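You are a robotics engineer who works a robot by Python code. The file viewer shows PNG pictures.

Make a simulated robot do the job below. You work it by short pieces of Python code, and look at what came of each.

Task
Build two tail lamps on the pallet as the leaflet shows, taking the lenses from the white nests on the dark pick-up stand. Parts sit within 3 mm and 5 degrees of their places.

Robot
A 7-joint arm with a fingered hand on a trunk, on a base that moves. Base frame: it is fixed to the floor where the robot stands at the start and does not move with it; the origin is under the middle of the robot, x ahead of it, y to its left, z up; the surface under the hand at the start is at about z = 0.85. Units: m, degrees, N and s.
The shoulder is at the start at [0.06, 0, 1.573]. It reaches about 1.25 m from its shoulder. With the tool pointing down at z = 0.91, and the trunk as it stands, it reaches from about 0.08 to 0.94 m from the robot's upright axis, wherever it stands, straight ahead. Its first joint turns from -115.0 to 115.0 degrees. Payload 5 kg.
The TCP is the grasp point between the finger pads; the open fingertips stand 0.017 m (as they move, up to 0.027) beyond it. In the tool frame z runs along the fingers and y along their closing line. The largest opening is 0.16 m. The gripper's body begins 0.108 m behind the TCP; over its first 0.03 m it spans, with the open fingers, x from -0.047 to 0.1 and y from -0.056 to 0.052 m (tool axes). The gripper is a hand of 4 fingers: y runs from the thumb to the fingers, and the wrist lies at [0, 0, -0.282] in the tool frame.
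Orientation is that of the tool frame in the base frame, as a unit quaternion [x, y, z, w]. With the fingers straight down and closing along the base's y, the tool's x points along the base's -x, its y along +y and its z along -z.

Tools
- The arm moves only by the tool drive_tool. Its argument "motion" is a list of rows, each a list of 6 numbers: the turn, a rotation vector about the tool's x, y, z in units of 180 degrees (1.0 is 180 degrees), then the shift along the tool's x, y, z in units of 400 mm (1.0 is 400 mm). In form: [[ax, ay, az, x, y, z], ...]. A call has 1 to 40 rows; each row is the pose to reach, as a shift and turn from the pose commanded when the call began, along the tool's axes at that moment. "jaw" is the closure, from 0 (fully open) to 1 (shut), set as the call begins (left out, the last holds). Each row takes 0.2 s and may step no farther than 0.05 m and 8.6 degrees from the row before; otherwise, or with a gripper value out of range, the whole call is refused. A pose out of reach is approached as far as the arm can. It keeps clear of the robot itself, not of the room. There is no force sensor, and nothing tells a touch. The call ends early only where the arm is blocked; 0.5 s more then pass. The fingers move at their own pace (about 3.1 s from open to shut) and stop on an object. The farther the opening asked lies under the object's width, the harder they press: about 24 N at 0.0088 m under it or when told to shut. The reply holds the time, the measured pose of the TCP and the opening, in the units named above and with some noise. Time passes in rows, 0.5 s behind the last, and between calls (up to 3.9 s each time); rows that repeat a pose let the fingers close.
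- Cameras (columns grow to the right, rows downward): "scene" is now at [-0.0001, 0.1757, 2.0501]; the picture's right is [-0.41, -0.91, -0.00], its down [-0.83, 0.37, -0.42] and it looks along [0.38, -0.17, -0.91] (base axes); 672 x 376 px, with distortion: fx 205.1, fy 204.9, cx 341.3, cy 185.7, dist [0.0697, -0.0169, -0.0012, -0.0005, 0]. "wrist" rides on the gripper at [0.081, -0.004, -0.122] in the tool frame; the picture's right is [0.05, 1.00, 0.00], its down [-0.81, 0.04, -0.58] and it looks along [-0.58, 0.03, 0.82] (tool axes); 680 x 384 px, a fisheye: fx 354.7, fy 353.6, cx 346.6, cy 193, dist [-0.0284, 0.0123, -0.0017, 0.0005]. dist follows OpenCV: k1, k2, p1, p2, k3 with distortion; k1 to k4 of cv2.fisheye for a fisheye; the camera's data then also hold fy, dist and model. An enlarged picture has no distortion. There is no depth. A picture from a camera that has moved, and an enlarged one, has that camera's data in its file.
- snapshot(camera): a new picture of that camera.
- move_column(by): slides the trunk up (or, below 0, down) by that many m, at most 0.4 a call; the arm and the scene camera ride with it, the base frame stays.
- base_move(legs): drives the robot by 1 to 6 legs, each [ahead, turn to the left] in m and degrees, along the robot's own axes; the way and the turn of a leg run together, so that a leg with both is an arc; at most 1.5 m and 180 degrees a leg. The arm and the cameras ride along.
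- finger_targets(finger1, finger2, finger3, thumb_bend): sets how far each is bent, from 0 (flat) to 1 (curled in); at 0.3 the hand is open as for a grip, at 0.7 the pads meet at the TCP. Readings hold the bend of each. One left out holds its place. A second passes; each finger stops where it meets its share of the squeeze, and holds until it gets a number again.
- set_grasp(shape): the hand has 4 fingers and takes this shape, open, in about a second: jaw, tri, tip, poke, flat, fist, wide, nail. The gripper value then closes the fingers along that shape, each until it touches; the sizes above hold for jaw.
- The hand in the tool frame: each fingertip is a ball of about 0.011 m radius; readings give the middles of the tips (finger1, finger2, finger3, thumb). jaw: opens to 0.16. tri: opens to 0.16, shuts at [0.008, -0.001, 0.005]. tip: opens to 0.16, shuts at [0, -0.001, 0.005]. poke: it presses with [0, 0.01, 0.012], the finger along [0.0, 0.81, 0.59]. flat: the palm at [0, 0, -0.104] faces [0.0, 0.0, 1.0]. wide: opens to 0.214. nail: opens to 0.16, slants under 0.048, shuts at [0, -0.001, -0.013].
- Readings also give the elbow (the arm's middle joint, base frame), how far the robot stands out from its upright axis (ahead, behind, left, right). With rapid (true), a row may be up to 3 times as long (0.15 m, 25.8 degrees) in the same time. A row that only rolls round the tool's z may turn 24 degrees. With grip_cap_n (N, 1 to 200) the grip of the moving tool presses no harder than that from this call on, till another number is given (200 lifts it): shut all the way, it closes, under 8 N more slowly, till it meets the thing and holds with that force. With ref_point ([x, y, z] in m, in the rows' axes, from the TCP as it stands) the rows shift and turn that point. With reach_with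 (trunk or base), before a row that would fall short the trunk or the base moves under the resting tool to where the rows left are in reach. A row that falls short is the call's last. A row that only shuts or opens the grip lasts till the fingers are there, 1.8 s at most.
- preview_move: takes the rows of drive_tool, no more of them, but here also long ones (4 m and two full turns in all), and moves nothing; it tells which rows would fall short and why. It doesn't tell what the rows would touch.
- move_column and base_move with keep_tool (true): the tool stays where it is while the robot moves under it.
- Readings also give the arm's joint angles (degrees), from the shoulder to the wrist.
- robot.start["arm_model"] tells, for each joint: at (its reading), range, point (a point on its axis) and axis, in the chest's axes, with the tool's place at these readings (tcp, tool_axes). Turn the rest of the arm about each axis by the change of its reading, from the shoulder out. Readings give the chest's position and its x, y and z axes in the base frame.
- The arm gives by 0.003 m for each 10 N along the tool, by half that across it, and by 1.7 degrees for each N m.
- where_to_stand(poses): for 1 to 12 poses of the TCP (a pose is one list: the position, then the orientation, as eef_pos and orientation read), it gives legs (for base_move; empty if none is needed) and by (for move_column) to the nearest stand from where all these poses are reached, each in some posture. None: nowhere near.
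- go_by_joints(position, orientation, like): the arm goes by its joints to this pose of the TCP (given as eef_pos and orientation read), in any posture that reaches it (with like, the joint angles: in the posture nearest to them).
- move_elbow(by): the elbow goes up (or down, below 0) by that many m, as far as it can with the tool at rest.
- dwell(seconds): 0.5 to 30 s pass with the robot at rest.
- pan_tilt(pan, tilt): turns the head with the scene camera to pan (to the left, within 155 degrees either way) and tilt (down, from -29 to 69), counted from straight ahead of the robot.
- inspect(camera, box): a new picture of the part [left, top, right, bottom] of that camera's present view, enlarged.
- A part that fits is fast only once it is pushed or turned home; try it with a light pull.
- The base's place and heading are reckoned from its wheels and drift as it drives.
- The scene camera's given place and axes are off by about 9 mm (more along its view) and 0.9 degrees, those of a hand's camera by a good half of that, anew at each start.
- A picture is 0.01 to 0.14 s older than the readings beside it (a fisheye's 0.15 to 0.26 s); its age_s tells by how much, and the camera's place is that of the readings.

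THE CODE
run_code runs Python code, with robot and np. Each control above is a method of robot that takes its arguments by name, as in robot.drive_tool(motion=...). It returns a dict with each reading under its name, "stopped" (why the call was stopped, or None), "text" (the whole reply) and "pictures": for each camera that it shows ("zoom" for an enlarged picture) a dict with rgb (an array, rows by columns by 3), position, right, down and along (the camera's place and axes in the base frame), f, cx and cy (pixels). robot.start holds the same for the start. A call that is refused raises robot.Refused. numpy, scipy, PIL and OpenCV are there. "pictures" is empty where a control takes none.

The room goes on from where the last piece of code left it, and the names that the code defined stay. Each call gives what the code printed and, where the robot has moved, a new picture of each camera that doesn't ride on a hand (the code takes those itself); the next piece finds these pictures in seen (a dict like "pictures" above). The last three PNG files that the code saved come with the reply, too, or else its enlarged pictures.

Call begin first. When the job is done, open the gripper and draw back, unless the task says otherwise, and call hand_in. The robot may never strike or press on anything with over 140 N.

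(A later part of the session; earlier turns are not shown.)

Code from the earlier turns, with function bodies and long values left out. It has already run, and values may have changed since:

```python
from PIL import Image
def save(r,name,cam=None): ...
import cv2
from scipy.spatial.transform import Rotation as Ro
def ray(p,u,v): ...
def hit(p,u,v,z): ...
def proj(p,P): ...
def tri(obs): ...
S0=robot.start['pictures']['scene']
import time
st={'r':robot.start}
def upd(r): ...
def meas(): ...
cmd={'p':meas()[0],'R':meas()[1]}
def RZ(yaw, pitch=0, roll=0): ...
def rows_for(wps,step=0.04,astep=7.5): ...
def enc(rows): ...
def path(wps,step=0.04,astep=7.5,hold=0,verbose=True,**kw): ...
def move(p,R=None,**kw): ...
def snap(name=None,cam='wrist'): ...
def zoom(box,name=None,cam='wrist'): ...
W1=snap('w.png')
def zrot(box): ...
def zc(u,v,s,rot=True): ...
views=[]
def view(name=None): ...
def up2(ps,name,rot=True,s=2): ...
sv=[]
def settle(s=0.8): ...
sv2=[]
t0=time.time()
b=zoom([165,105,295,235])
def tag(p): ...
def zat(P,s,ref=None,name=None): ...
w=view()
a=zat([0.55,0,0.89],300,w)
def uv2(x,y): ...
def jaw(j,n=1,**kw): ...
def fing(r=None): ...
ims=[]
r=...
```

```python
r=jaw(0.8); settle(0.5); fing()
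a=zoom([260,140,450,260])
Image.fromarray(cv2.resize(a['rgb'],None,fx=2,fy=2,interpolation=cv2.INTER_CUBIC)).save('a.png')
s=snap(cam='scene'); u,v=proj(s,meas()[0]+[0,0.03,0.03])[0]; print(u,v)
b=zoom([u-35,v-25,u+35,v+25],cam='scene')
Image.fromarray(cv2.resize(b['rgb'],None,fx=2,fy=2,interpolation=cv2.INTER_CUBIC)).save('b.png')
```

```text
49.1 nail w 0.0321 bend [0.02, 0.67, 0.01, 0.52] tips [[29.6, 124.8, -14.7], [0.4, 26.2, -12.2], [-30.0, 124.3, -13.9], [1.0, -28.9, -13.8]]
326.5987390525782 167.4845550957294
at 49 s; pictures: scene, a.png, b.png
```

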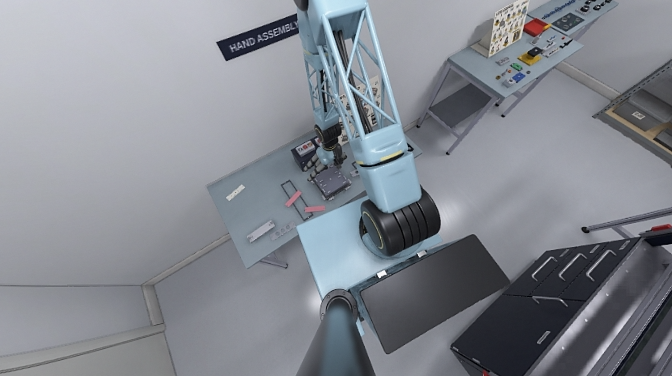

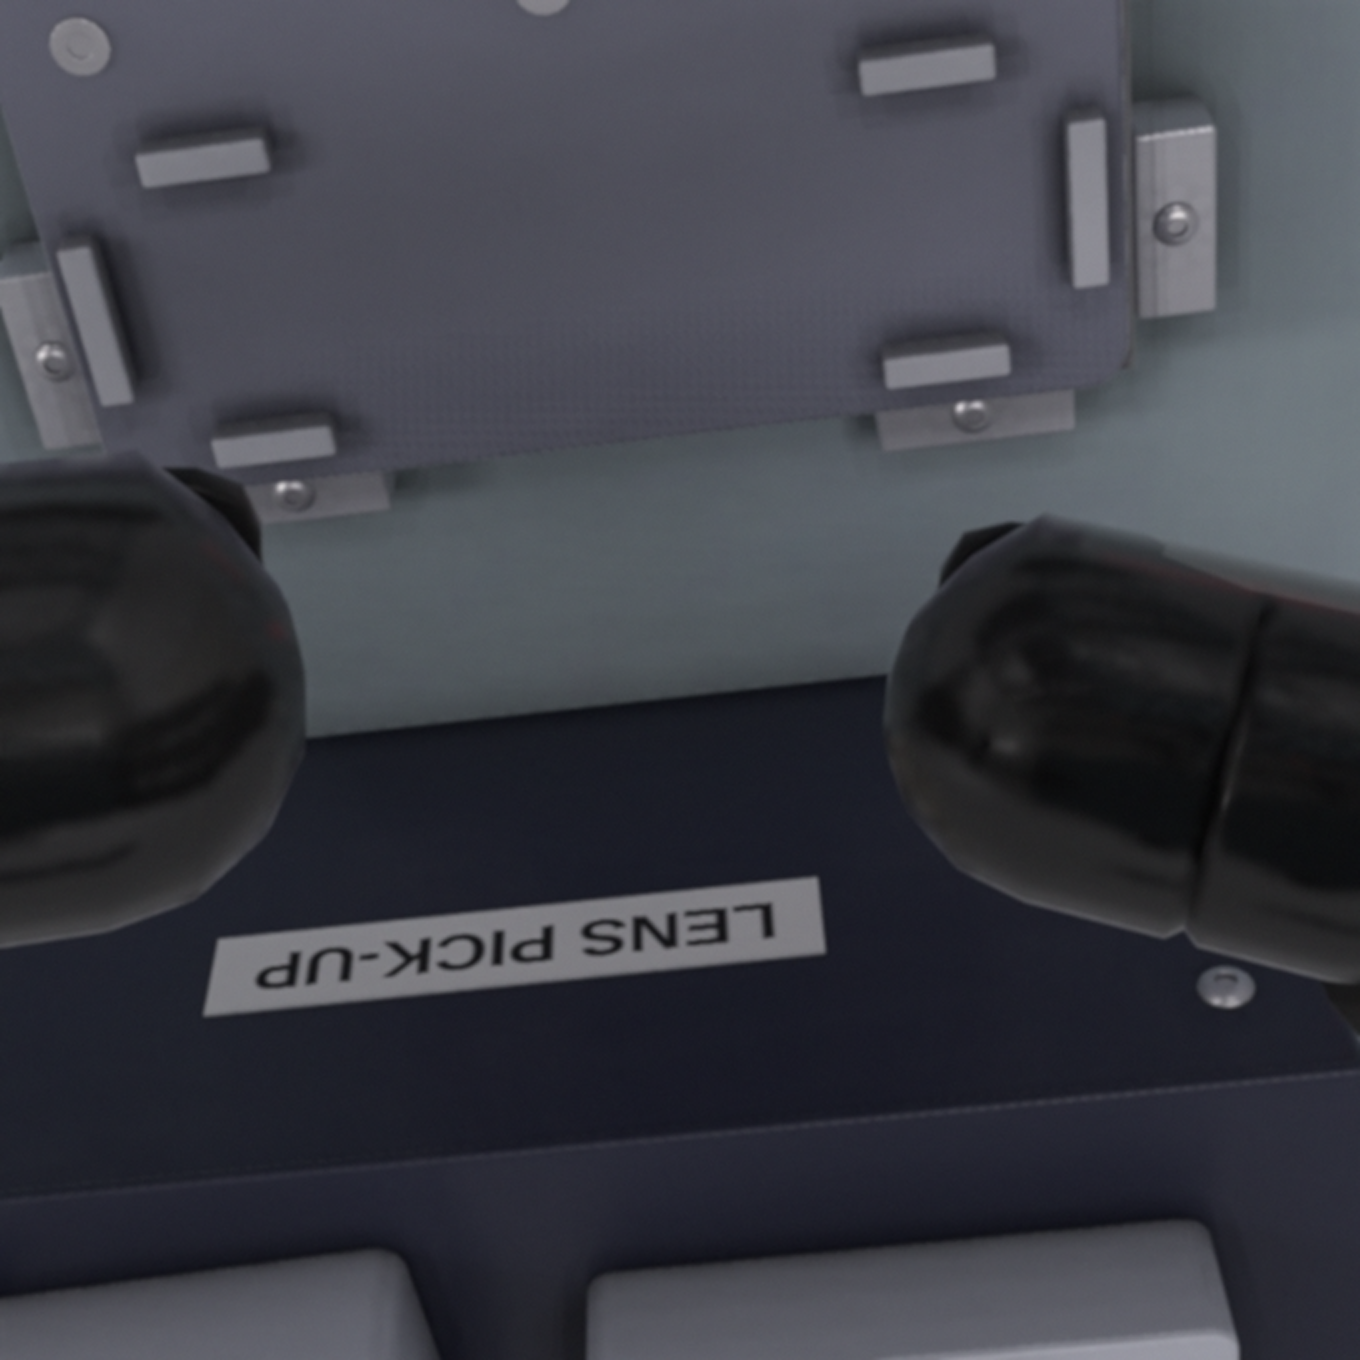

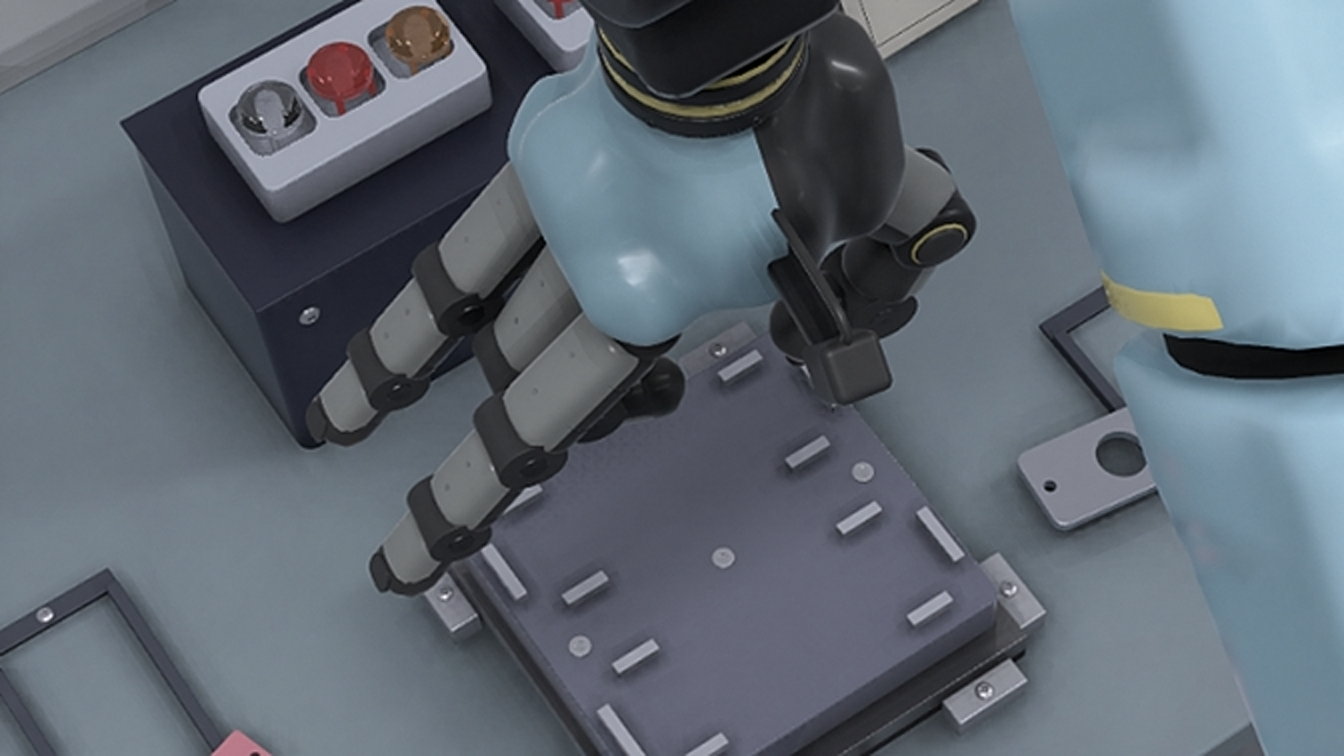

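```python
r=upd(robot.set_grasp(shape='jaw')); fing()
def ortho(p,c,hw,hh,sc,yaw=0,plane=None):
    # top view; picture up = direction yaw (0: +x), picture right = yaw-90; sc px per mm
    c=np.array(c,float); a=np.radians(yaw); ex=np.array([np.sin(a),-np.cos(a),0]); ey=-np.array([np.cos(a),np.sin(a),0])
    W=int(2*hw*sc); H=int(2*hh*sc)
    U,V=np.meshgrid((np.arange(W)-(W-1)/2)/sc/1000,(np.arange(H)-(H-1)/2)/sc/1000)
    P=c+U[...,None]*ex+V[...,None]*ey
    uv=proj(p,P.reshape(-1,3)).reshape(H,W,2).astype(np.float32)
    im=cv2.remap(p['rgb'],uv[...,0],uv[...,1],cv2.INTER_CUBIC)
    back=lambda u,v: c+(u-(W-1)/2)/sc/1000*ex+(v-(H-1)/2)/sc/1000*ey
    return im,back
SC=[np.array([0.549,-0.0097,0.89])]
SC+= [hit(a0,u/2,v/2,0.89) for a0,u,v in []]
wv=views[-1]
cal=[]
def lookpose(T,d,yaw,pitch,roll=0,off=(0,0)):
    R=RZ(yaw,pitch,roll); al=R.apply([-0.58,0.03,0.82]); al/=np.linalg.norm(al)
    cam=np.array(T)-al*d+R.apply([off[0],off[1],0]); return cam-R.apply([0.081,-0.004,-0.122]),R
T=SC[0]
plan=[(0.30,0,-30),(0.26,0,0),(0.26,-45,-15),(0.26,-90,0),(0.25,-90,-25),(0.36,-90,-10),(0.28,-135,-15),(0.28,-170,-25),(0.28,-90,-10),(0.28,0,-12),(0.28,45,-15),(0.28,75,-10)]
for d,yw,pt in plan:
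    p,R=lookpose(T,d,yw,pt); print(d,yw,pt,p,'lowest finger',(p+R.apply([[0.05,0.1,0.02],[-0.05,0.1,0.02],[0,-0.1,0.02]])).round(3).tolist())
```

```text
50.0 jaw w 0.1601 bend [0.29, 0.3, 0.27, 0.31] tips [[30.6, 91.3, 5.8], [-0.1, 88.2, 6.7], [-30.1, 94.1, 5.7], [0.8, -90.1, 5.3]]
0.3 0 -30 [ 0.5306 -0.0147  1.0424] lowest finger [[0.477, 0.085, 1.05], [0.564, 0.085, 1.0], [0.521, -0.115, 1.025]]
0.26 0 0 [ 0.4799 -0.0135  0.9802] lowest finger [[0.43, 0.087, 0.96], [0.53, 0.087, 0.96], [0.48, -0.113, 0.96]]
0.26 -45 -15 [0.5157 0.0183 0.995 ] lowest finger [[0.549, 0.127, 0.989], [0.617, 0.059, 0.963], [0.441, -0.049, 0.976]]
0.26 -90 0 [0.5452 0.0594 0.9802] lowest finger [[0.645, 0.109, 0.96], [0.645, 0.009, 0.96], [0.445, 0.059, 0.96]]
0.25 -90 -25 [0.5455 0.013  0.9911] lowest finger [[0.646, 0.067, 0.994], [0.646, -0.024, 0.952], [0.446, 0.021, 0.973]]
0.36 -90 -10 [0.5423 0.0853 1.0812] lowest finger [[0.642, 0.138, 1.07], [0.642, 0.04, 1.053], [0.442, 0.089, 1.061]]
0.28 -135 -15 [0.5815 0.029  1.0137] lowest finger [[0.69, -0.004, 1.007], [0.622, -0.072, 0.981], [0.514, 0.103, 0.994]]
0.28 -170 -25 [ 0.5759 -0.0005  1.0206] lowest finger [[0.646, -0.09, 1.024], [0.557, -0.105, 0.981], [0.567, 0.099, 1.002]]
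0.28 -90 -10 [0.5446 0.0512 1.0089] lowest finger [[0.645, 0.104, 0.998], [0.645, 0.005, 0.98], [0.445, 0.055, 0.989]]
0.28 0 -12 [ 0.4923 -0.0141  1.0109] lowest finger [[0.439, 0.086, 1.002], [0.537, 0.086, 0.981], [0.488, -0.114, 0.991]]
0.28 45 -15 [ 0.5165 -0.0484  1.0137] lowest finger [[0.408, -0.015, 1.007], [0.476, 0.053, 0.981], [0.584, -0.123, 0.994]]
0.28 75 -10 [ 0.5374 -0.0697  1.0089] lowest finger [[0.427, -0.095, 0.998], [0.453, 0.0, 0.98], [0.633, -0.099, 0.989]]
at 50 s; pictures: scene
```

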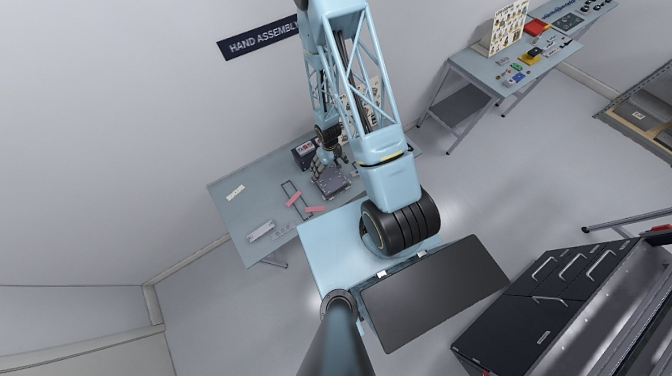

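```python
print('stand FL',tri([(sv2[0],*uv2(1047,556)),(sv2[1],*uv2(521,554))]))
print('stand FR',tri([(sv2[0],*uv2(1316,464)),(sv2[1],*uv2(1012,473))]))
print('stand BR',tri([(sv2[0],*uv2(1283,330)),(sv2[1],*uv2(972,297))]))
print('lens red',tri([(sv2[0],*uv2(1156,427)),(sv2[1],*uv2(651,416))]))
print('lens red3',tri([(sv2[0],*uv2(1304,395)),(sv2[1],*uv2(960,382))]))
print('cap4',hit(sv2[1],*uv2(646,320),0.862))
for u,v in [(400,1032-768),(900,978-768)]: print('back edge',hit(sv2[1],*uv2(u,v),0.85))
print('leaflet top R',tri([(S0,378,76),(W1,212,293)]),'top L',hit(S0,325,104,1.1))
print('leaflet bot',hit(W1,201,97,0.85),hit(W1,487,62,0.85))
```

```text
stand FL (array([0.69  , 0.1327, 0.9694]), [0.001832508916060111, 0.0018325089160599777])
stand FR (array([ 0.7428, -0.1458,  0.963 ]), [0.0013024824826997968, 0.0013024824826998384])
stand BR (array([ 0.8519, -0.1274,  0.9625]), [0.000456323845084406, 0.00045632384508454923])
lens red (array([0.7621, 0.0653, 0.9997]), [0.0013897868910025895, 0.001389786891002394])
lens red3 (array([ 0.7883, -0.1008,  0.9941]), [0.0015771066434220084, 0.001577106643422238])
cap4 [0.8626 0.0795 0.862 ]
back edge [0.9109 0.285  0.85  ]
back edge [ 0.9749 -0.1227  0.85  ]
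leaflet top R (array([ 1.0027, -0.5425,  1.1201]), [0.004738960259204522, 0.004738960259204634]) top L [ 0.9443 -0.1411  1.1   ]
leaflet bot [ 0.8722 -0.5865  0.85  ] [ 0.7769 -0.1666  0.85  ]
at 50 s; pictures: none, as the robot has not moved
```

```python
plan=[(0.30,0,-30),(0.26,0,0),(0.26,-45,-15),(0.26,-90,0),(0.25,-90,-25),(0.36,-90,-10),(0.32,-135,-15),(0.30,-170,-25),(0.28,-90,-10),(0.28,0,-12),(0.28,45,-15),(0.28,75,-10)]
for d,yw,pt in plan:
    p,R=lookpose(T,d,yw,pt)
    r=move(p,R,verbose=False); settle(1.0)
    pm,Rm=meas()
    print(yw,pt,'err',((pm-p)*1000).round(1),np.degrees((Rm*R.inv()).as_rotvec()).round(2),st['r']['joint angles'],st['r']['chest position'])
    if r['stopped']: break
    w=view(); cal.append(zat(T,260,w))
ims=[ortho(c,T,100,100,1.7,5)[0] for c in cal]
Image.fromarray(np.vstack([np.hstack(ims[i:i+4]) for i in range(0,12,4)])).save('a.png')
```

```text
0 -30 err [-1.3  1.   2.5] [ 0.33 -0.2  -0.09] [5.6, 66.8, 5.2, 102.0, -8.6, 41.5, -84.4] [-0.0001, -0.0002, 1.5732]
0 0 err [-1.9  1.   1.6] [ 0.11 -0.11 -0.11] [-0.8, 67.9, -2.4, 125.0, -10.5, -13.2, -79.8] [-0.0002, -0.0002, 1.5732]
-45 -15 err [-1.6  2.9  1.3] [-0.26 -0.1   0.21] [11.5, 67.4, 8.5, 114.7, 6.5, 10.0, -59.1] [-0.0002, -0.0002, 1.5732]
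-90 0 err [-1.4  2.9  2.3] [ 0.32  0.   -0.08] [-4.0, 67.4, 3.3, 116.7, 34.3, -4.9, -28.8] [-0.0001, 0.0002, 1.5744]
-90 -25 err [-1.   2.1  1.4] [ 0.24 -0.24 -0.05] [34.0, 73.5, 22.4, 114.5, 16.2, 4.6, -41.5] [0.0, 0.0001, 1.5755]
-90 -10 err [-2.3 -0.4  2.9] [ 0.14  0.1  -0.24] [7.0, 56.6, 12.2, 124.3, 27.8, -0.2, -27.9] [0.0, 0.0002, 1.5755]
-135 -15 err [-1.   1.2  3. ] [-0.01  0.07 -0.04] [26.7, 65.1, 26.8, 122.6, 41.6, -16.8, -12.4] [0.0003, -0.0, 1.5731]
-170 -25 err [0.1 2.5 2.5] [ 0.38 -0.02 -0.04] [46.9, 80.2, 41.0, 129.8, 27.6, -47.5, 13.4] [0.0003, -0.0001, 1.5731]
-90 -10 err [-0.1  0.5  2.4] [0.31 0.08 0.01] [11.5, 65.3, 12.2, 119.1, 20.2, -2.9, -26.4] [0.0009, 0.0014, 1.571]
0 -12 err [-1.6  1.6  0.9] [ 0.33 -0.07 -0.15] [5.5, 64.4, 3.9, 118.6, -23.7, 9.7, -69.5] [0.0004, 0.0001, 1.5719]
45 -15 err [-0.2  2.6  1.6] [-0.03  0.04 -0.05] [-2.0, 64.5, -1.6, 116.2, -41.5, 13.5, -92.2] [0.0004, 0.0001, 1.5721]
75 -10 err [-1.7  2.2  1.8] [-0.14  0.02  0.08] [-8.1, 65.2, -11.0, 118.5, -57.7, -0.5, -104.2] [-0.0008, 0.0002, 1.5716]
at 86 s; pictures: scene, a.png
```

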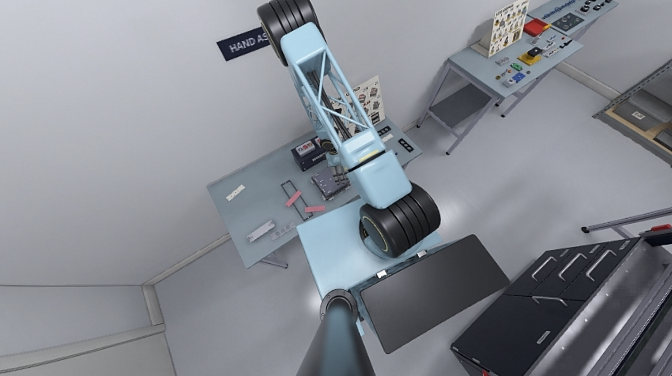

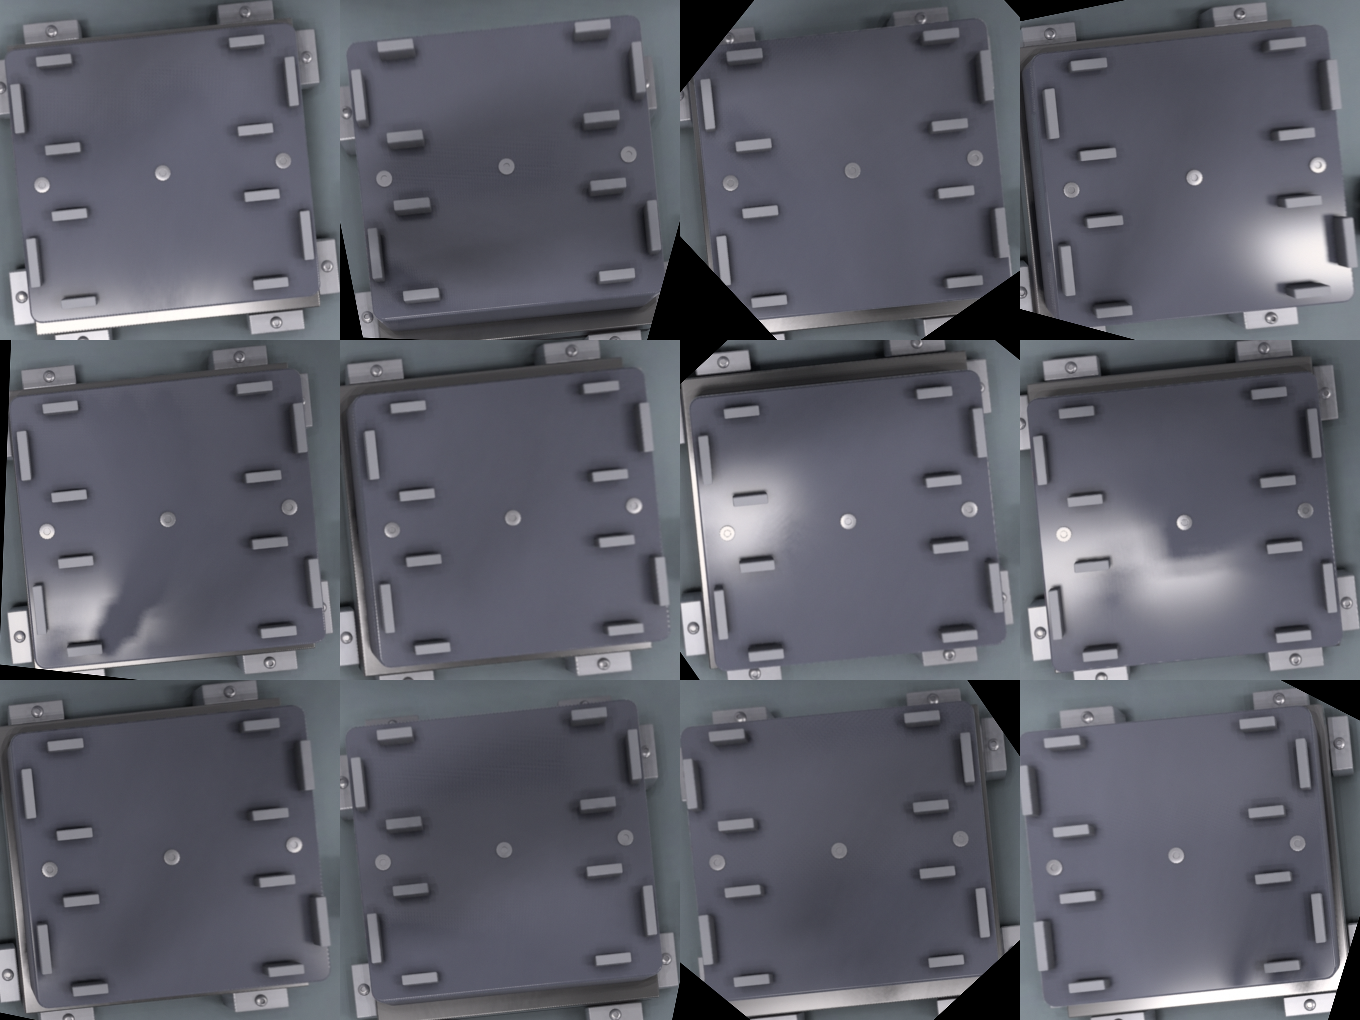

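```python
from scipy.optimize import least_squares, minimize
from scipy.ndimage import map_coordinates, gaussian_filter
def gray(im): return im.astype(float).mean(2)
def findcirc(g,c0,r0,search,sign=0,rtol=0.2,arc=None,sig=1.0):
    # sign +1: bright disc, -1: dark disc, 0: either. returns centre, radius, rms
    gs=gaussian_filter(g,sig); gy,gx=np.gradient(gs)
    th=np.linspace(0,2*np.pi,72,endpoint=False) if arc is None else np.radians(np.linspace(arc[0],arc[1],72))
    cs,sn=np.cos(th),np.sin(th)
    def score(cx,cy,r):
        X=np.asarray(cx)[...,None]+r*cs; Y=np.asarray(cy)[...,None]+r*sn
        d=-(map_coordinates(gx,[Y,X],order=1)*cs+map_coordinates(gy,[Y,X],order=1)*sn)
        d=np.abs(d) if sign==0 else d*sign
        return (np.sign(d)*np.sqrt(np.abs(d))).mean(-1)
    stp=max(1,search/25); gr=np.arange(-search,search+.1,stp); CX,CY=np.meshgrid(c0[0]+gr,c0[1]+gr)
    best=(-1e9,)
    for r in np.linspace(r0*(1-rtol),r0*(1+rtol),7 if rtol>0 else 1):
        s=score(CX,CY,r); i=np.unravel_index(s.argmax(),s.shape)
        if s[i]>best[0]: best=(s[i],CX[i],CY[i],r)
    if rtol>0:
        o=minimize(lambda x:-score(x[0],x[1],x[2]),best[1:],method='Nelder-Mead',options=dict(xatol=.02,fatol=1e-5,initial_simplex=np.array(best[1:])+np.vstack([np.zeros(3),np.eye(3)]))); return o.x[:2],o.x[2],-o.fun
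    o=minimize(lambda x:-score(x[0],x[1],r0),best[1:3],method='Nelder-Mead',options=dict(xatol=.02,fatol=1e-5,initial_simplex=np.array(best[1:3])+np.vstack([np.zeros(2),np.eye(2)]))); return o.x,r0,-o.fun
def circ3(p,P,rmm,search=5,sign=0,rtol=0.15,sc=6,chan=None,dbg=None,arc=None,yaw=0,sig=1.0):
    h=rmm*1.3+search+1; im,back=ortho(p,P,h,h,sc,yaw); g=gray(im) if chan is None else chan(im.astype(float))
    c,r,s=findcirc(g,((im.shape[1]-1)/2,(im.shape[0]-1)/2),rmm*sc,search*sc,sign,rtol,arc,sig)
    X=back(*c)
    if dbg is not None:
        d=im.copy(); cv2.circle(d,(int(c[0]*16),int(c[1]*16)),int(r*16),(0,255,0),1,cv2.LINE_AA,4); dbg.append(d)
    return X,r/sc,s,proj(p,X)[0]
a=np.radians(10.7); dy=np.array([-np.sin(a),np.cos(a),0])
PT=[T+np.array([-0.003,0,0])+k*0.072*dy for k in (-1,0,1)]
obs=[];dbg=[]
for i,c in enumerate(cal):
    for k in range(3):
        X,rr,s,uv=circ3(c,PT[k],4.7,7,1,dbg=dbg); obs.append((i,k,uv,s))
Image.fromarray(np.vstack([np.hstack(dbg[k::3]) for k in range(3)])).save('a.png')
def camR(p): return np.stack([p['right'],p['down'],p['along']],1)
# nominal mount
Ms=[c['R'].inv().as_matrix()@camR(c) for c in cal]; ts=[c['R'].inv().apply(c['position']-c['tcp']) for c in cal]
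Mn=Ro.from_matrix(np.array(Ms)).mean(); tn=np.mean(ts,0); print(tn,np.std(ts,0),Mn.as_matrix())
def toolpose(p,mode):
    if mode=='cmd': return p['cp'],p['cR']
    R=Ro.from_matrix(camR(p))*Mn.inv(); return np.array(p['position'])-R.apply(tn),R
def withpose(p,tp,tR,x):
    q=dict(p); M=(tR*Mn*Ro.from_rotvec(x[3:6])).as_matrix(); q['position']=tp+tR.apply(tn+x[:3]); q['right'],q['down'],q['along']=M.T; return q
for mode in ['meas','cmd']:
    def res(x):
        out=[]
        for i,k,uv,s in obs:
            q=withpose(cal[i],*toolpose(cal[i],mode),x); P=x[6+3*k:9+3*k]
            out+=list((proj(q,P)[0]-uv)/q['f']*np.linalg.norm(P-q['position'])*1000)
        return np.array(out)
    o=least_squares(res,np.r_[np.zeros(6),np.ravel(PT)],x_scale=1e-3)
    print(mode,'rms mm',np.sqrt((o.fun**2).mean()),'dt',o.x[:3]*1000,'drot',np.degrees(o.x[3:6]),o.x[6:].reshape(3,3))
    print(o.fun.reshape(12,6).round(2))
```

```text
[ 0.0814 -0.0045 -0.1217] [0.001  0.001  0.0008] [[ 0.052  -0.8151 -0.577 ]
 [ 0.9986  0.0427  0.0297]
 [ 0.0004 -0.5777  0.8162]]
meas rms mm 0.6291184711332503 dt [ 2.6969  2.8603 -0.7889] drot [ 0.0654 -0.5207  1.5723] [[ 0.5557 -0.0761  0.8959]
 [ 0.5446 -0.0065  0.8957]
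 [ 0.5335  0.0633  0.8957]]
[[-0.99  0.1  -0.82  0.21 -0.57  0.29]
 [ 0.64  0.58  0.85  0.11  0.73 -0.14]
 [ 0.2  -2.21  0.15 -2.    0.23 -1.88]
 [-0.71 -0.14 -0.44  0.28 -0.16  0.64]
 [ 0.76  0.59  0.8   0.61  0.76  0.39]
 [ 0.69 -0.21  0.73 -0.33  0.78 -0.55]
 [-0.11  0.73 -0.04  0.7  -0.19  0.71]
 [ 0.09 -0.04  0.1  -0.09 -0.12 -0.01]
 [-0.57  0.02 -0.37  0.25 -0.25  0.54]
 [-0.41  0.51 -0.22  0.42 -0.14  0.5 ]
 [ 0.14 -0.23  0.27 -0.43  0.23 -0.65]
 [-0.66  0.31 -0.65  0.31 -0.72  0.14]]
cmd rms mm 0.5590915222506294 dt [-1.5968  3.3125  8.3769] drot [-0.2543 -0.5796  0.6507] [[ 0.5578 -0.075   0.8939]
 [ 0.546  -0.0079  0.8933]
 [ 0.5342  0.0593  0.8931]]
[[ 0.54  0.02  0.73  0.07  1.13  0.07]
 [-1.    0.51 -0.66  0.33 -0.49  0.4 ]
 [ 0.16  0.65  0.05  0.43  0.07  0.3 ]
 [-0.49 -0.71 -0.5  -0.65 -0.56 -0.87]
 [-0.28 -0.1  -0.12 -0.11 -0.14 -0.52]
 [-1.29 -0.56 -1.14 -0.04 -1.03  0.58]
 [ 1.17  0.74  1.17  0.53  1.2   0.54]
 [-0.36 -0.27 -0.36 -0.44 -0.46 -0.48]
 [ 0.73 -0.12  0.65  0.12  0.5   0.33]
 [-0.02 -0.63  0.06 -0.42  0.16 -0.07]
 [ 0.08  0.62  0.24  0.47  0.12  0.3 ]
 [-0.09  0.05  0.1  -0.21  0.15 -0.89]]
at 86 s; pictures: none, as the robot has not moved
```

```python
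HE=np.r_[0.001,0.003,0.002,np.radians([0,-0.55,1.0])]
def fix(p,mode='meas'): return withpose(p,*toolpose(p,mode),HE)
def grid(im,back,sc,c,stepmm=50):
    d=im.copy(); H,W=d.shape[:2]
    for x in np.arange(0.2,1.1,stepmm/1000):
        v=int(round((H-1)/2-(x-c[0])*1000*sc))
        if 0<=v<H: cv2.line(d,(0,v),(12,v),(255,255,0),1); cv2.putText(d,'%.2f'%x,(14,v+4),0,0.4,(255,255,0),1)
    for y in np.arange(-0.8,0.8,stepmm/1000):
        u=int(round((W-1)/2-(y-c[1])*1000*sc))
        if 0<=u<W: cv2.line(d,(u,0),(u,12),(255,255,0),1); cv2.putText(d,'%.2f'%y,(u-16,24),0,0.4,(255,255,0),1)
    return d
ims=[]
for s,c in [(sv[4],(0.55,0.45,0.853)),(sv[3],(0.55,0.22,0.853)),(sv[1],(0.6,-0.22,0.853)),(sv[0],(0.65,-0.45,0.853))]:
    im,back=ortho(fix(s),c,170,230,2); ims.append(grid(im,back,2,c))
Image.fromarray(np.hstack(ims[:2])).save('a.png'); Image.fromarray(np.hstack(ims[2:])).save('b.png')
print(len(views))
```

```text
20
at 86 s; pictures: a.png, b.png
```

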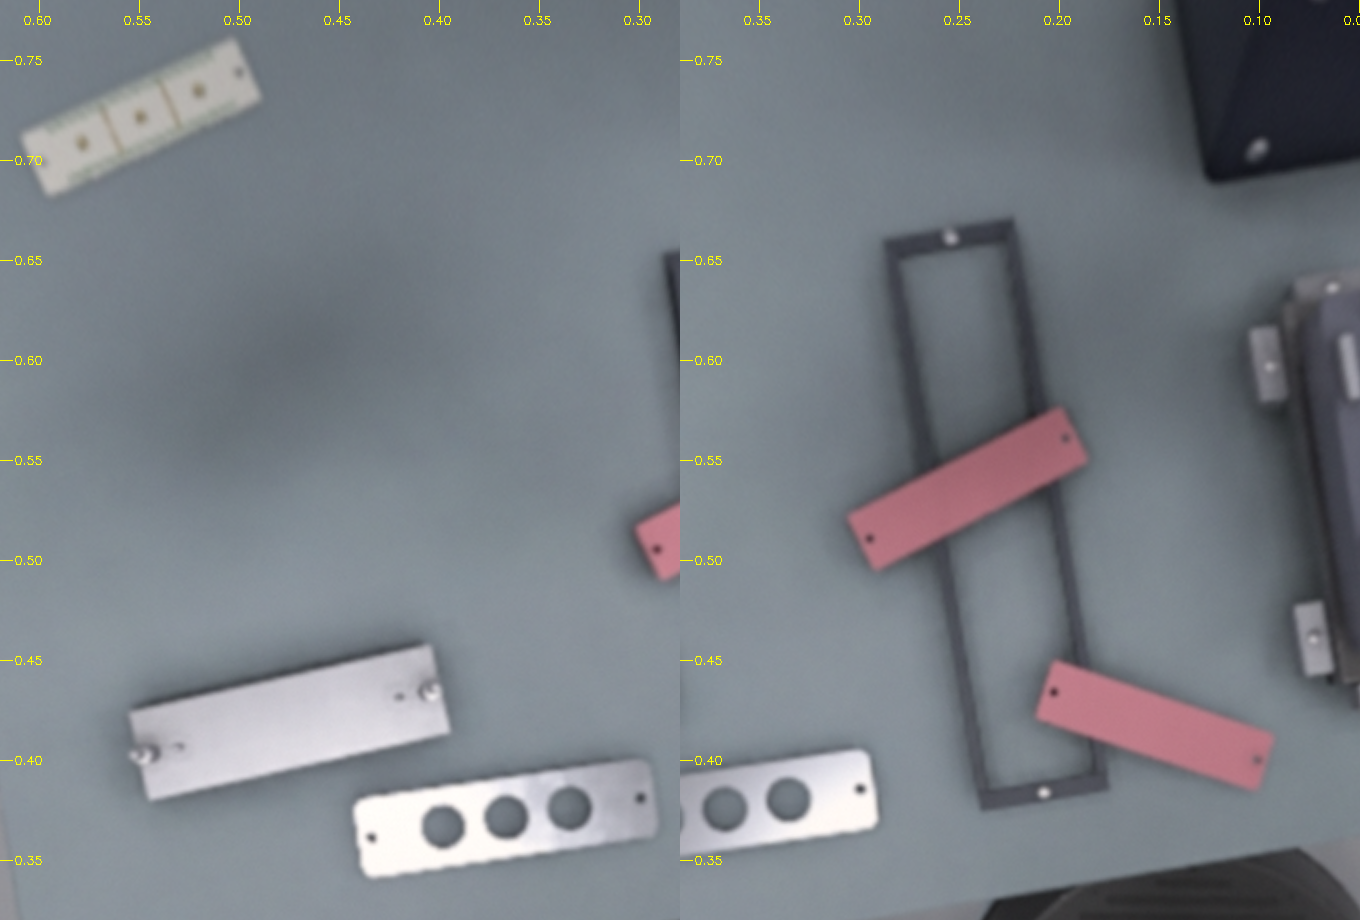

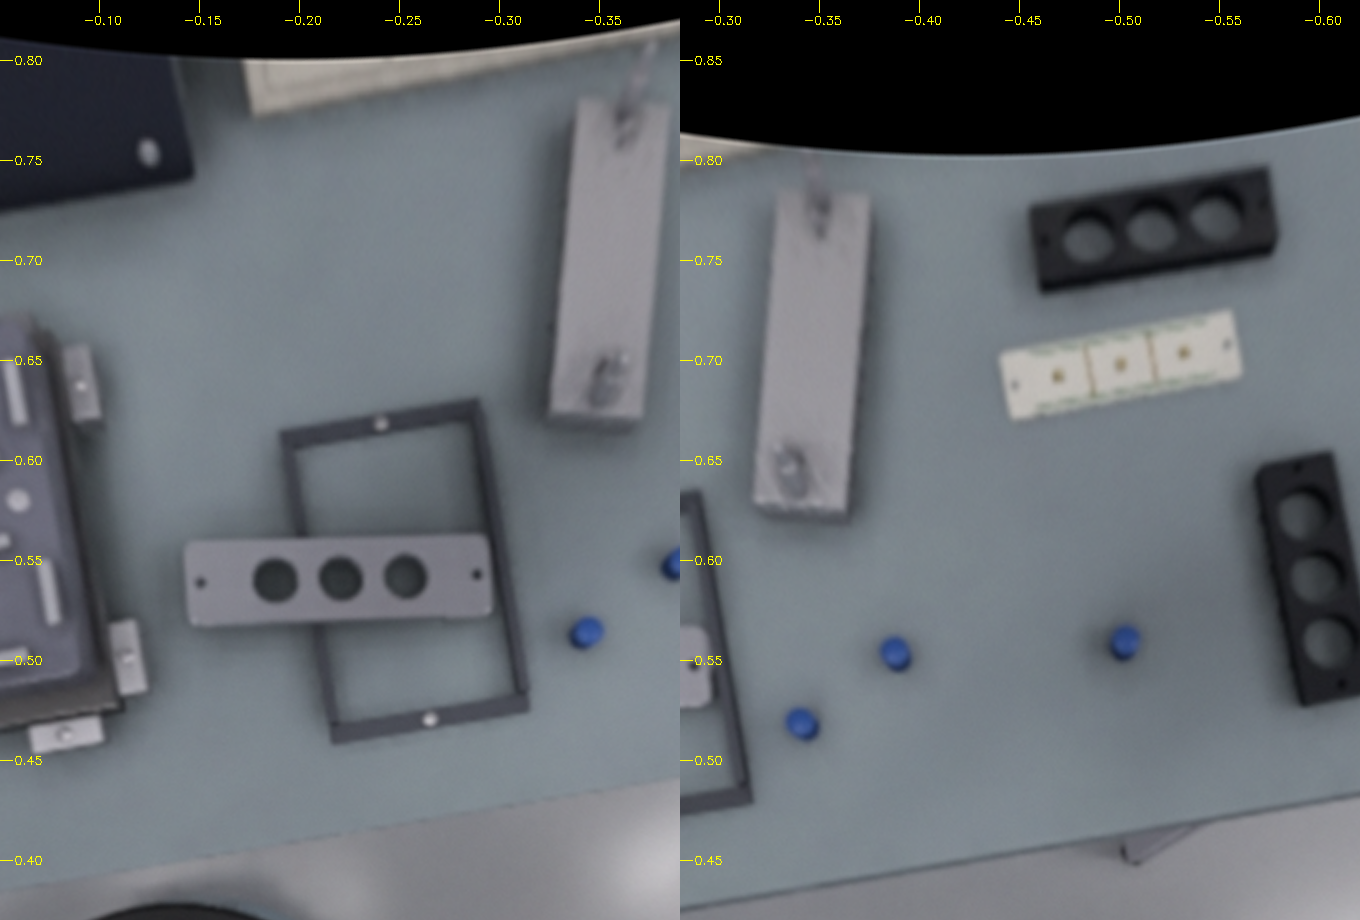

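```python
stack=np.array([v['rgb'] for v in views]).astype(float)
g=stack.mean(3); g=g/np.median(g.reshape(len(g),-1),1)[:,None,None]
fm=(np.percentile(g,80,axis=0)<0.6).astype(np.uint8)
fm[150:,:215]|=((np.std(g,0)<0.16)[150:,:215]).astype(np.uint8); fm[150:,490:]|=((np.std(g,0)<0.16)[150:,490:]).astype(np.uint8)
fm=cv2.morphologyEx(fm,cv2.MORPH_CLOSE,np.ones((25,25),np.uint8)); fm=cv2.dilate(fm,np.ones((15,15),np.uint8))
F={'s0':([0.5567,-0.0755,0.895],4.7,1),'s1':([0.5453,-0.007,0.895],4.7,1),'s2':([0.534,0.061,0.895],4.7,1),
'r0':([0.661,0.254,0.854],3,1),'r1':([0.384,0.208,0.854],3,1),'r2':([0.618,-0.24,0.854],3,1),'r3':([0.471,-0.265,0.854],3,1),
'p0':([0.510,0.293,0.858],2.3,-1),'p1':([0.560,0.197,0.858],2.3,-1),'p2':([0.434,0.203,0.859],2.3,-1),'p3':([0.400,0.101,0.852],2.3,-1),
'b0':([0.539,-0.151,0.86],2.5,-1),'b1':([0.543,-0.288,0.854],2.5,-1),'b2':([0.384,0.299,0.854],2.5,-1),'b3':([0.362,0.434,0.854],2.5,-1)}
names=list(F)
def blob(p,P,rmm,sign,search=7):
    sc=4; h=search+rmm*2.5+2; im,back=ortho(p,P,h,h,sc); g=gray(im)
    s=rmm*sc*0.7; d=sign*(gaussian_filter(g,s)-gaussian_filter(g,s*1.5)); n=g.shape[0]; m=int((h-search)*sc)
    sub=d[m:n-m,m:n-m]; i,j=np.unravel_index(sub.argmax(),sub.shape); i+=m;j+=m
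    dx=(d[i,j-1]-d[i,j+1])/(2*(d[i,j-1]-2*d[i,j]+d[i,j+1])); dy=(d[i-1,j]-d[i+1,j])/(2*(d[i-1,j]-2*d[i,j]+d[i+1,j]))
    if max(abs(dx),abs(dy))>1: return None,0
    return proj(p,back(j+dx,i+dy))[0],d[i,j]
OB=[]
for i,v in enumerate(views):
    q=fix(v)
    for k,n in enumerate(names):
        P,rr,sg=F[n]; u,w=proj(q,P)[0]
        if not(20<u<660 and 12<w<372) or fm[int(w),int(u)] or (np.array(P)-q['position'])@q['along']<0.1: continue
        d=np.array(P)-q['position']
        if -d[2]/np.linalg.norm(d)<0.6: continue
        uv,s=blob(q,P,rr,sg)
        if uv is not None and s>2.5: OB.append((v,i,k,uv,0.25))
for i,k,uv,s in obs: OB.append((cal[i],8+i,k,uv,0.25))
print(len(OB),np.bincount([o[1] for o in OB]),np.bincount([o[2] for o in OB]))
NV=len(views); NP=len(names)
TP=[toolpose(v,'meas') for v in views]
def vpose(x,i):
    d=x[6+3*NP+6*i:12+3*NP+6*i]; return TP[i][0]+d[:3],Ro.from_rotvec(d[3:])*TP[i][1]
def res(x,parts=False):
    ps=[vpose(x,i) for i in range(NV)]; out=[]
    cams=[withpose({},*ps[i],x) for i in range(NV)]
    for p,i,k,uv,sg in OB:
        q=dict(p); q.update(cams[i]); out+=list((proj(q,x[6+3*k:9+3*k])[0]-uv)/sg)
    e=np.array([[np.r_[(ps[i][0]-a)*1000,np.degrees((ps[i][1]*b.inv()).as_rotvec())] for a,b in (TP[i],(views[i]['tcp'],views[i]['R']),(views[i]['cp']+x[-3:],views[i]['cR']))] for i in range(NV)])
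    if parts: return np.array(out),e
    return np.r_[out,(e/np.array([1,1,1,.2,.2,.2])).ravel(),x[:3]/0.006,x[3:6]/0.012]
x0=np.r_[HE,np.ravel([F[n][0] for n in names]),np.zeros(6*NV),np.zeros(3)]
t0=time.time(); o=least_squares(res,x0,x_scale=1e-3,loss='soft_l1',f_scale=2,max_nfev=25); print(time.time()-t0)
ri,e=res(o.x,True); print('img',np.percentile(np.abs(ri)*.25,[50,80,90,98]))
print('dt',o.x[:3]*1000,'drot',np.degrees(o.x[3:6]),'cmd off',o.x[-3:]*1000)
for n,P in zip(names,o.x[6:6+3*NP].reshape(-1,3)): print(n,P)
print('std cam,eef,cmd\n',e.std(0),'\nmean',e.mean(0))
```

```text
171 [ 2  8  8 10  6  4  4  9 11 11  9  8  8 11 13 10 10 13  8  8] [28 27 27  5  9  6  9  5  8 10 13  7  6  7  4]
53.32797336578369
img [0.1562 0.4383 0.9001 1.8884]
dt [-0.0209  1.5518  0.7252] drot [ 0.3234 -0.2068  0.1874] cmd off [-1.409   0.9807  2.0631]
s0 [ 0.5574 -0.0754  0.8954]
s1 [ 0.5446 -0.0066  0.8955]
s2 [0.5318 0.0621 0.8956]
r0 [0.6569 0.2576 0.8538]
r1 [0.3824 0.207  0.8528]
r2 [ 0.6171 -0.2379  0.8523]
r3 [ 0.4697 -0.265   0.8525]
p0 [0.5061 0.2944 0.8599]
p1 [0.5567 0.1995 0.8598]
p2 [0.4323 0.2032 0.8616]
p3 [0.4004 0.1008 0.8531]
b0 [ 0.5378 -0.1497  0.8565]
b1 [ 0.5419 -0.2864  0.8552]
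b2 [0.3829 0.2985 0.8553]
b3 [0.3611 0.4322 0.8565]
std cam,eef,cmd
 [[0.6187 0.8945 0.5097 0.0944 0.0569 0.075 ]
 [0.6233 0.8664 0.6645 0.0978 0.0598 0.0776]
 [0.6474 0.8539 0.9032 0.1588 0.0884 0.1212]] 
mean [[-0.0517  0.0864 -0.0702 -0.0289  0.0081  0.0338]
 [ 0.0492 -0.037   0.0545 -0.0388  0.0425  0.0299]
 [-0.0176  0.0013  0.0043  0.065  -0.0483 -0.0649]]
at 86 s; pictures: none, as the robot has not moved
```

```python
HE=o.x[:6].copy(); CO=o.x[-3:].copy(); PW={n:P.copy() for n,P in zip(names,o.x[6:6+3*NP].reshape(-1,3))}
# fold the constant offset into the tracked command, so cmd is the best guess of the true pose
for v in views+cal: v['cp']=v['cp']+CO
cmd['p']=cmd['p']+CO
def bestpose(p):
    a,R=toolpose(p,'meas'); return (a+p['tcp']+p['cp'])/3,R
def fix(p):
    tp,tR=bestpose(p); q=withpose(p,tp,tR,HE); q['tp']=tp; q['tR']=tR; return q
PC=PW['s1'].copy(); d=PW['s2']-PW['s0']; PYAW=np.degrees(np.arctan2(-d[0],d[1])); print(PC,PYAW)
ey=d/np.linalg.norm(d); ey[2]=0; ex=np.array([ey[1],-ey[0],0]); ez=np.array([0,0,1.])
YP=90+PYAW
move(PC+[0,-0.03,0.075],RZ(YP,0)); settle(); print(st['r']['joint angles'])
base=cmd['p'].copy(); w=view()
def screws(c,dbg=None): return [circ3(c,PC+k*0.07*ey,4.7,3,1,dbg=dbg,rtol=0) for k in (0,)]
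R_=cmd['R']
first=None
for dd in [(0,0,0),(0.5,0,0),(1,0,0),(1.5,0,0),(1.5,.5,0),(1.5,1,0),(1,1,0),(0.5,1,0),(0,1,0),(0,0,0),(0,0,10),(0,0,0),(0,0,0)]:
    move(base+np.array(dd)/1000,R_,verbose=False); settle(0.6)
    c=zat(PC,70,w); q=withpose(c,cmd['p'],cmd['R'],HE)
    X=screws(q)[0][0]
    print(dd,'true-cmd',(-(X-PC)*1000).round(2)[:2],'eef-cmd',((c['tcp']-c['cp'])*1000).round(1),'cam-cmd',((toolpose(c,'meas')[0]-c['cp'])*1000).round(1),np.degrees((toolpose(c,'meas')[1]*R_.inv()).as_rotvec()).round(2),c['q'])
```

```text
[ 0.5446 -0.0066  0.8955] 10.529842192878645
t 87.1 pos [ 0.5449 -0.0371  0.9696] err mm [ 0.3 -0.5 -0.9] rot err [ 0.1  -0.23 -0.07] w 0.1601
[-10.2, 70.6, -14.9, 116.0, -66.9, -15.4, -119.2]
(0, 0, 0) true-cmd [ 1.29 -0.62] eef-cmd [ 1.1 -1.6 -1.2] cam-cmd [ 0.6 -1.2 -1.1] [ 0.19 -0.01 -0.08] [-10.0, 70.6, -14.7, 115.9, -67.2, -15.2, -119.0]
(0.5, 0, 0) true-cmd [ 0.74 -0.09] eef-cmd [-1.  -1.2 -0.6] cam-cmd [-0.4 -0.2 -0.2] [ 0.1  -0.16  0.04] [-9.9, 70.5, -14.7, 116.0, -67.3, -15.2, -119.0]
(1, 0, 0) true-cmd [ 0.23 -0.1 ] eef-cmd [-1.5 -1.2 -0.5] cam-cmd [-0.9 -0.2 -0.2] [ 0.09 -0.16  0.05] [-10.0, 70.5, -14.7, 116.0, -67.3, -15.2, -119.0]
(1.5, 0, 0) true-cmd [-0.23 -0.1 ] eef-cmd [-2.  -1.2 -0.5] cam-cmd [-1.4 -0.2 -0.2] [ 0.09 -0.16  0.05] [-10.0, 70.5, -14.7, 116.0, -67.3, -15.2, -119.0]
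(1.5, 0.5, 0) true-cmd [0.33 0.39] eef-cmd [-0.7  0.3  0.3] cam-cmd [-0.7 -0.2 -0.6] [ 0.08 -0.03 -0.04] [-10.0, 70.4, -14.6, 115.9, -67.4, -15.0, -118.8]
(1.5, 1, 0) true-cmd [ 0.29 -0.17] eef-cmd [-0.7 -0.2  0.3] cam-cmd [-0.8 -0.8 -0.6] [ 0.08 -0.03 -0.04] [-10.0, 70.4, -14.6, 115.9, -67.4, -15.0, -118.8]
(1, 1, 0) true-cmd [ 0.79 -0.16] eef-cmd [-0.2 -0.2  0.3] cam-cmd [-0.2 -0.8 -0.6] [ 0.08 -0.03 -0.04] [-10.0, 70.4, -14.6, 115.9, -67.4, -15.0, -118.8]
(0.5, 1, 0) true-cmd [ 1.29 -0.17] eef-cmd [ 0.3 -0.2  0.3] cam-cmd [ 0.2 -0.8 -0.6] [ 0.08 -0.03 -0.04] [-10.0, 70.4, -14.6, 115.9, -67.4, -15.0, -118.8]
(0, 1, 0) true-cmd [0.98 0.3 ] eef-cmd [-0.  -0.   0.4] cam-cmd [0.  1.  0.2] [ 0.08 -0.17 -0.08] [-10.1, 70.5, -14.7, 116.0, -67.1, -15.2, -119.0]
(0, 0, 0) true-cmd [0.66 0.08] eef-cmd [ 1.1  0.5 -0.1] cam-cmd [0.4 0.  0.4] [ 0.08 -0.14  0.05] [-10.1, 70.5, -14.8, 116.0, -67.1, -15.3, -119.1]
(0, 0, 10) true-cmd [ 0.83 -0.22] eef-cmd [ 1.1  0.4 -0.5] cam-cmd [ 1.3 -1.1 -0.6] [ 0.02 -0.05  0.08] [-9.7, 69.2, -14.5, 116.8, -68.2, -14.8, -118.5]
(0, 0, 0) true-cmd [ 0.78 -0.38] eef-cmd [ 1.  -1.4 -1.2] cam-cmd [-0.2 -0.3  0. ] [ 0.09 -0.13 -0.04] [-10.1, 70.6, -14.9, 116.0, -67.2, -15.4, -118.9]
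(0, 0, 0) true-cmd [ 0.81 -0.3 ] eef-cmd [ 1.  -1.4 -1.2] cam-cmd [-0.2 -0.2  0. ] [ 0.09 -0.13 -0.04] [-10.1, 70.6, -14.9, 116.0, -67.2, -15.4, -118.9]
at 102 s; pictures: scene, 188_zoom.png, 191_zoom.png, 194_zoom.png
```

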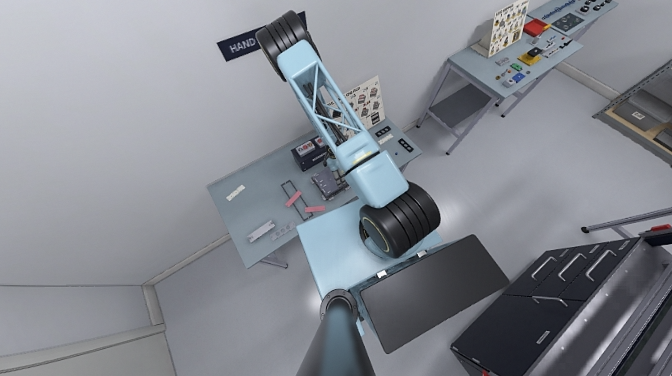

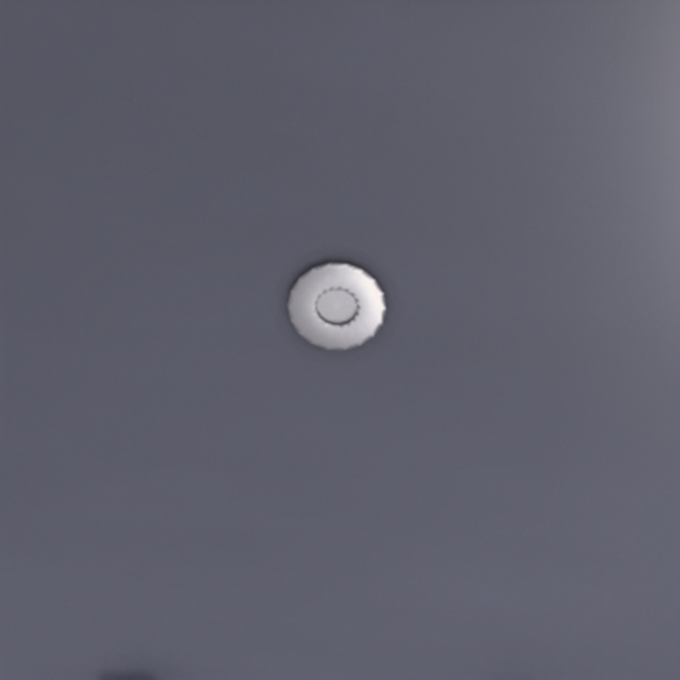

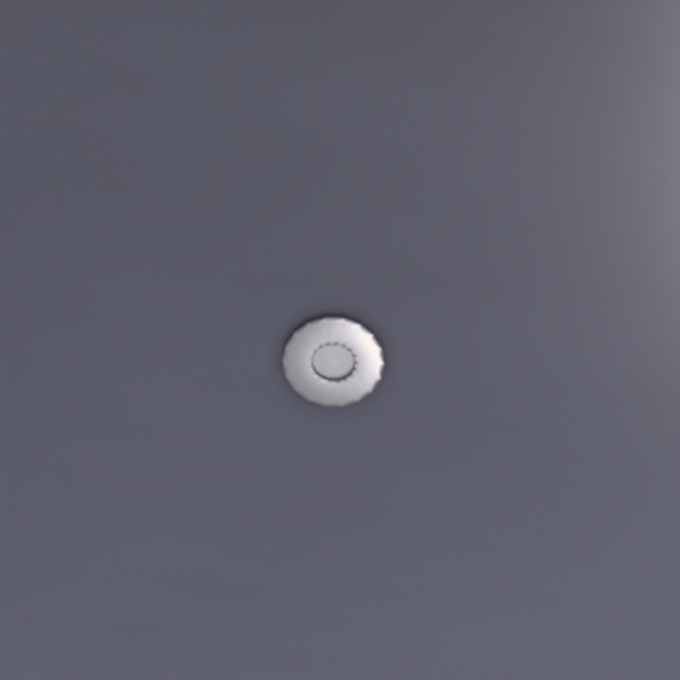

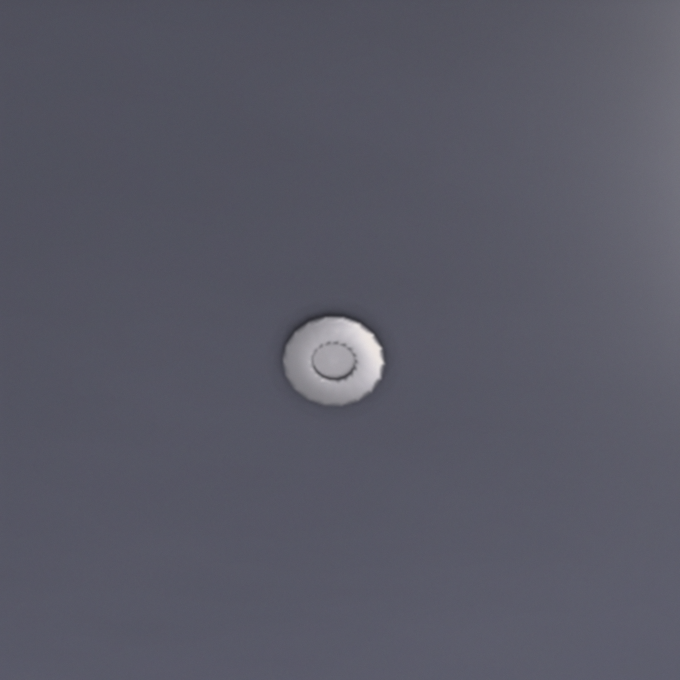

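```python
BAx=o.x.copy()
def bafix(i,p=None): return withpose(p or views[i],*vpose(BAx,i),HE)
calf=[bafix(8+i,cal[i]) for i in range(12)]
def PL(a,b,z): return np.array([PC[0],PC[1],0])+a/1000*ex+b/1000*ey+np.array([0,0,z])
def toPL(P): d=np.array(P)-PC; return np.array([d@ex*1000,d@ey*1000,P[2]])
# find the height at which the locator tops agree across views
for z in [0.897,0.899,0.900,0.901,0.902,0.903,0.905]:
    G=np.array([gray(ortho(c,PL(0,0,z),90,75,2,PYAW)[0]) for c in calf]); G=np.array([np.hypot(*np.gradient(gaussian_filter(g,1))) for g in G]); m=np.median(G,0)
    print(z,(m**2).mean().round(3))
G=np.median(np.array([ortho(c,PL(0,0,0.901),95,85,7,PYAW)[0] for c in calf]),0).astype(np.uint8)
def mmgrid(im,sc,step=10):
    d=im.copy(); H,W=d.shape[:2]
    for k in range(-300,301,step):
        u=int(round((W-1)/2-k*sc)); v=int(round((H-1)/2-k*sc))
        if 0<=u<W: cv2.line(d,(u,0),(u,8),(255,255,0),1); cv2.putText(d,str(k),(u-10,20),0,0.4,(255,255,0),1)
        if 0<=v<H: cv2.line(d,(0,v),(8,v),(255,255,0),1); cv2.putText(d,str(k),(10,v+4),0,0.4,(255,255,0),1)
    return d
Image.fromarray(mmgrid(G,7)).save('a.png')
g=gray(G); H,W=g.shape
def edges(prof,sc,thr=1.5):
    d=np.gradient(gaussian_filter(prof,1.5)); n=len(prof); out=[]
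    for i in range(1,n-1):
        if abs(d[i])>thr and abs(d[i])>=abs(d[i-1]) and abs(d[i])>abs(d[i+1]):
            a,b,c=np.abs(d[i-1:i+2]); j=i+(a-c)/(2*(a-2*b+c)); out.append((round(-(j-(n-1)/2)/sc,2),round(d[i],1)))
    return [(float(a),float(b)) for a,b in out]
for b in (55,-55): u=int((W-1)/2-b*7); print('col',b,edges(g[:,u-30:u+30].mean(1),7))
for a in (42,-42): v=int((H-1)/2-a*7); print('row',a,edges(g[v-40:v+40].mean(0),7))
```

```text
0.897 11.421
0.899 15.586
0.9 16.273
0.901 15.753
0.902 13.879
0.903 11.247
0.905 5.884
col 55 [(80.63, -3.3), (75.96, -1.8), (71.68, 10.1), (66.24, -9.8), (22.85, -3.1), (21.44, 12.1), (15.99, -10.8), (-12.81, -2.6), (-13.83, -1.6), (-14.51, -2.9), (-15.97, 13.6), (-21.32, -10.8), (-62.35, -2.0), (-63.55, -4.3), (-66.25, 12.4), (-71.8, -10.5), (-78.56, 4.5), (-79.29, -1.8), (-79.83, 4.7), (-82.27, -2.2), (-83.49, -2.8), (-84.56, -4.0)]
col -55 [(71.78, 8.2), (66.29, -8.2), (21.5, 10.1), (16.03, -8.7), (-13.56, -2.0), (-15.99, 11.9), (-21.53, -9.4), (-63.33, -2.5), (-66.21, 11.6), (-71.63, -10.1), (-76.05, 1.6), (-78.11, 4.2), (-79.76, 3.5), (-83.34, -1.7), (-84.17, -3.2)]
row 42 [(88.53, -2.0), (87.24, 1.6), (82.26, -2.4), (80.76, 10.8), (75.22, -11.2), (-75.14, 7.7), (-80.63, -4.3), (-81.37, -2.8)]
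row -42 [(88.34, -1.7), (84.09, -2.1), (80.79, 9.2), (75.34, -11.3), (73.31, 1.6), (-75.05, 9.5), (-80.6, -8.2)]
at 102 s; pictures: a.png
```

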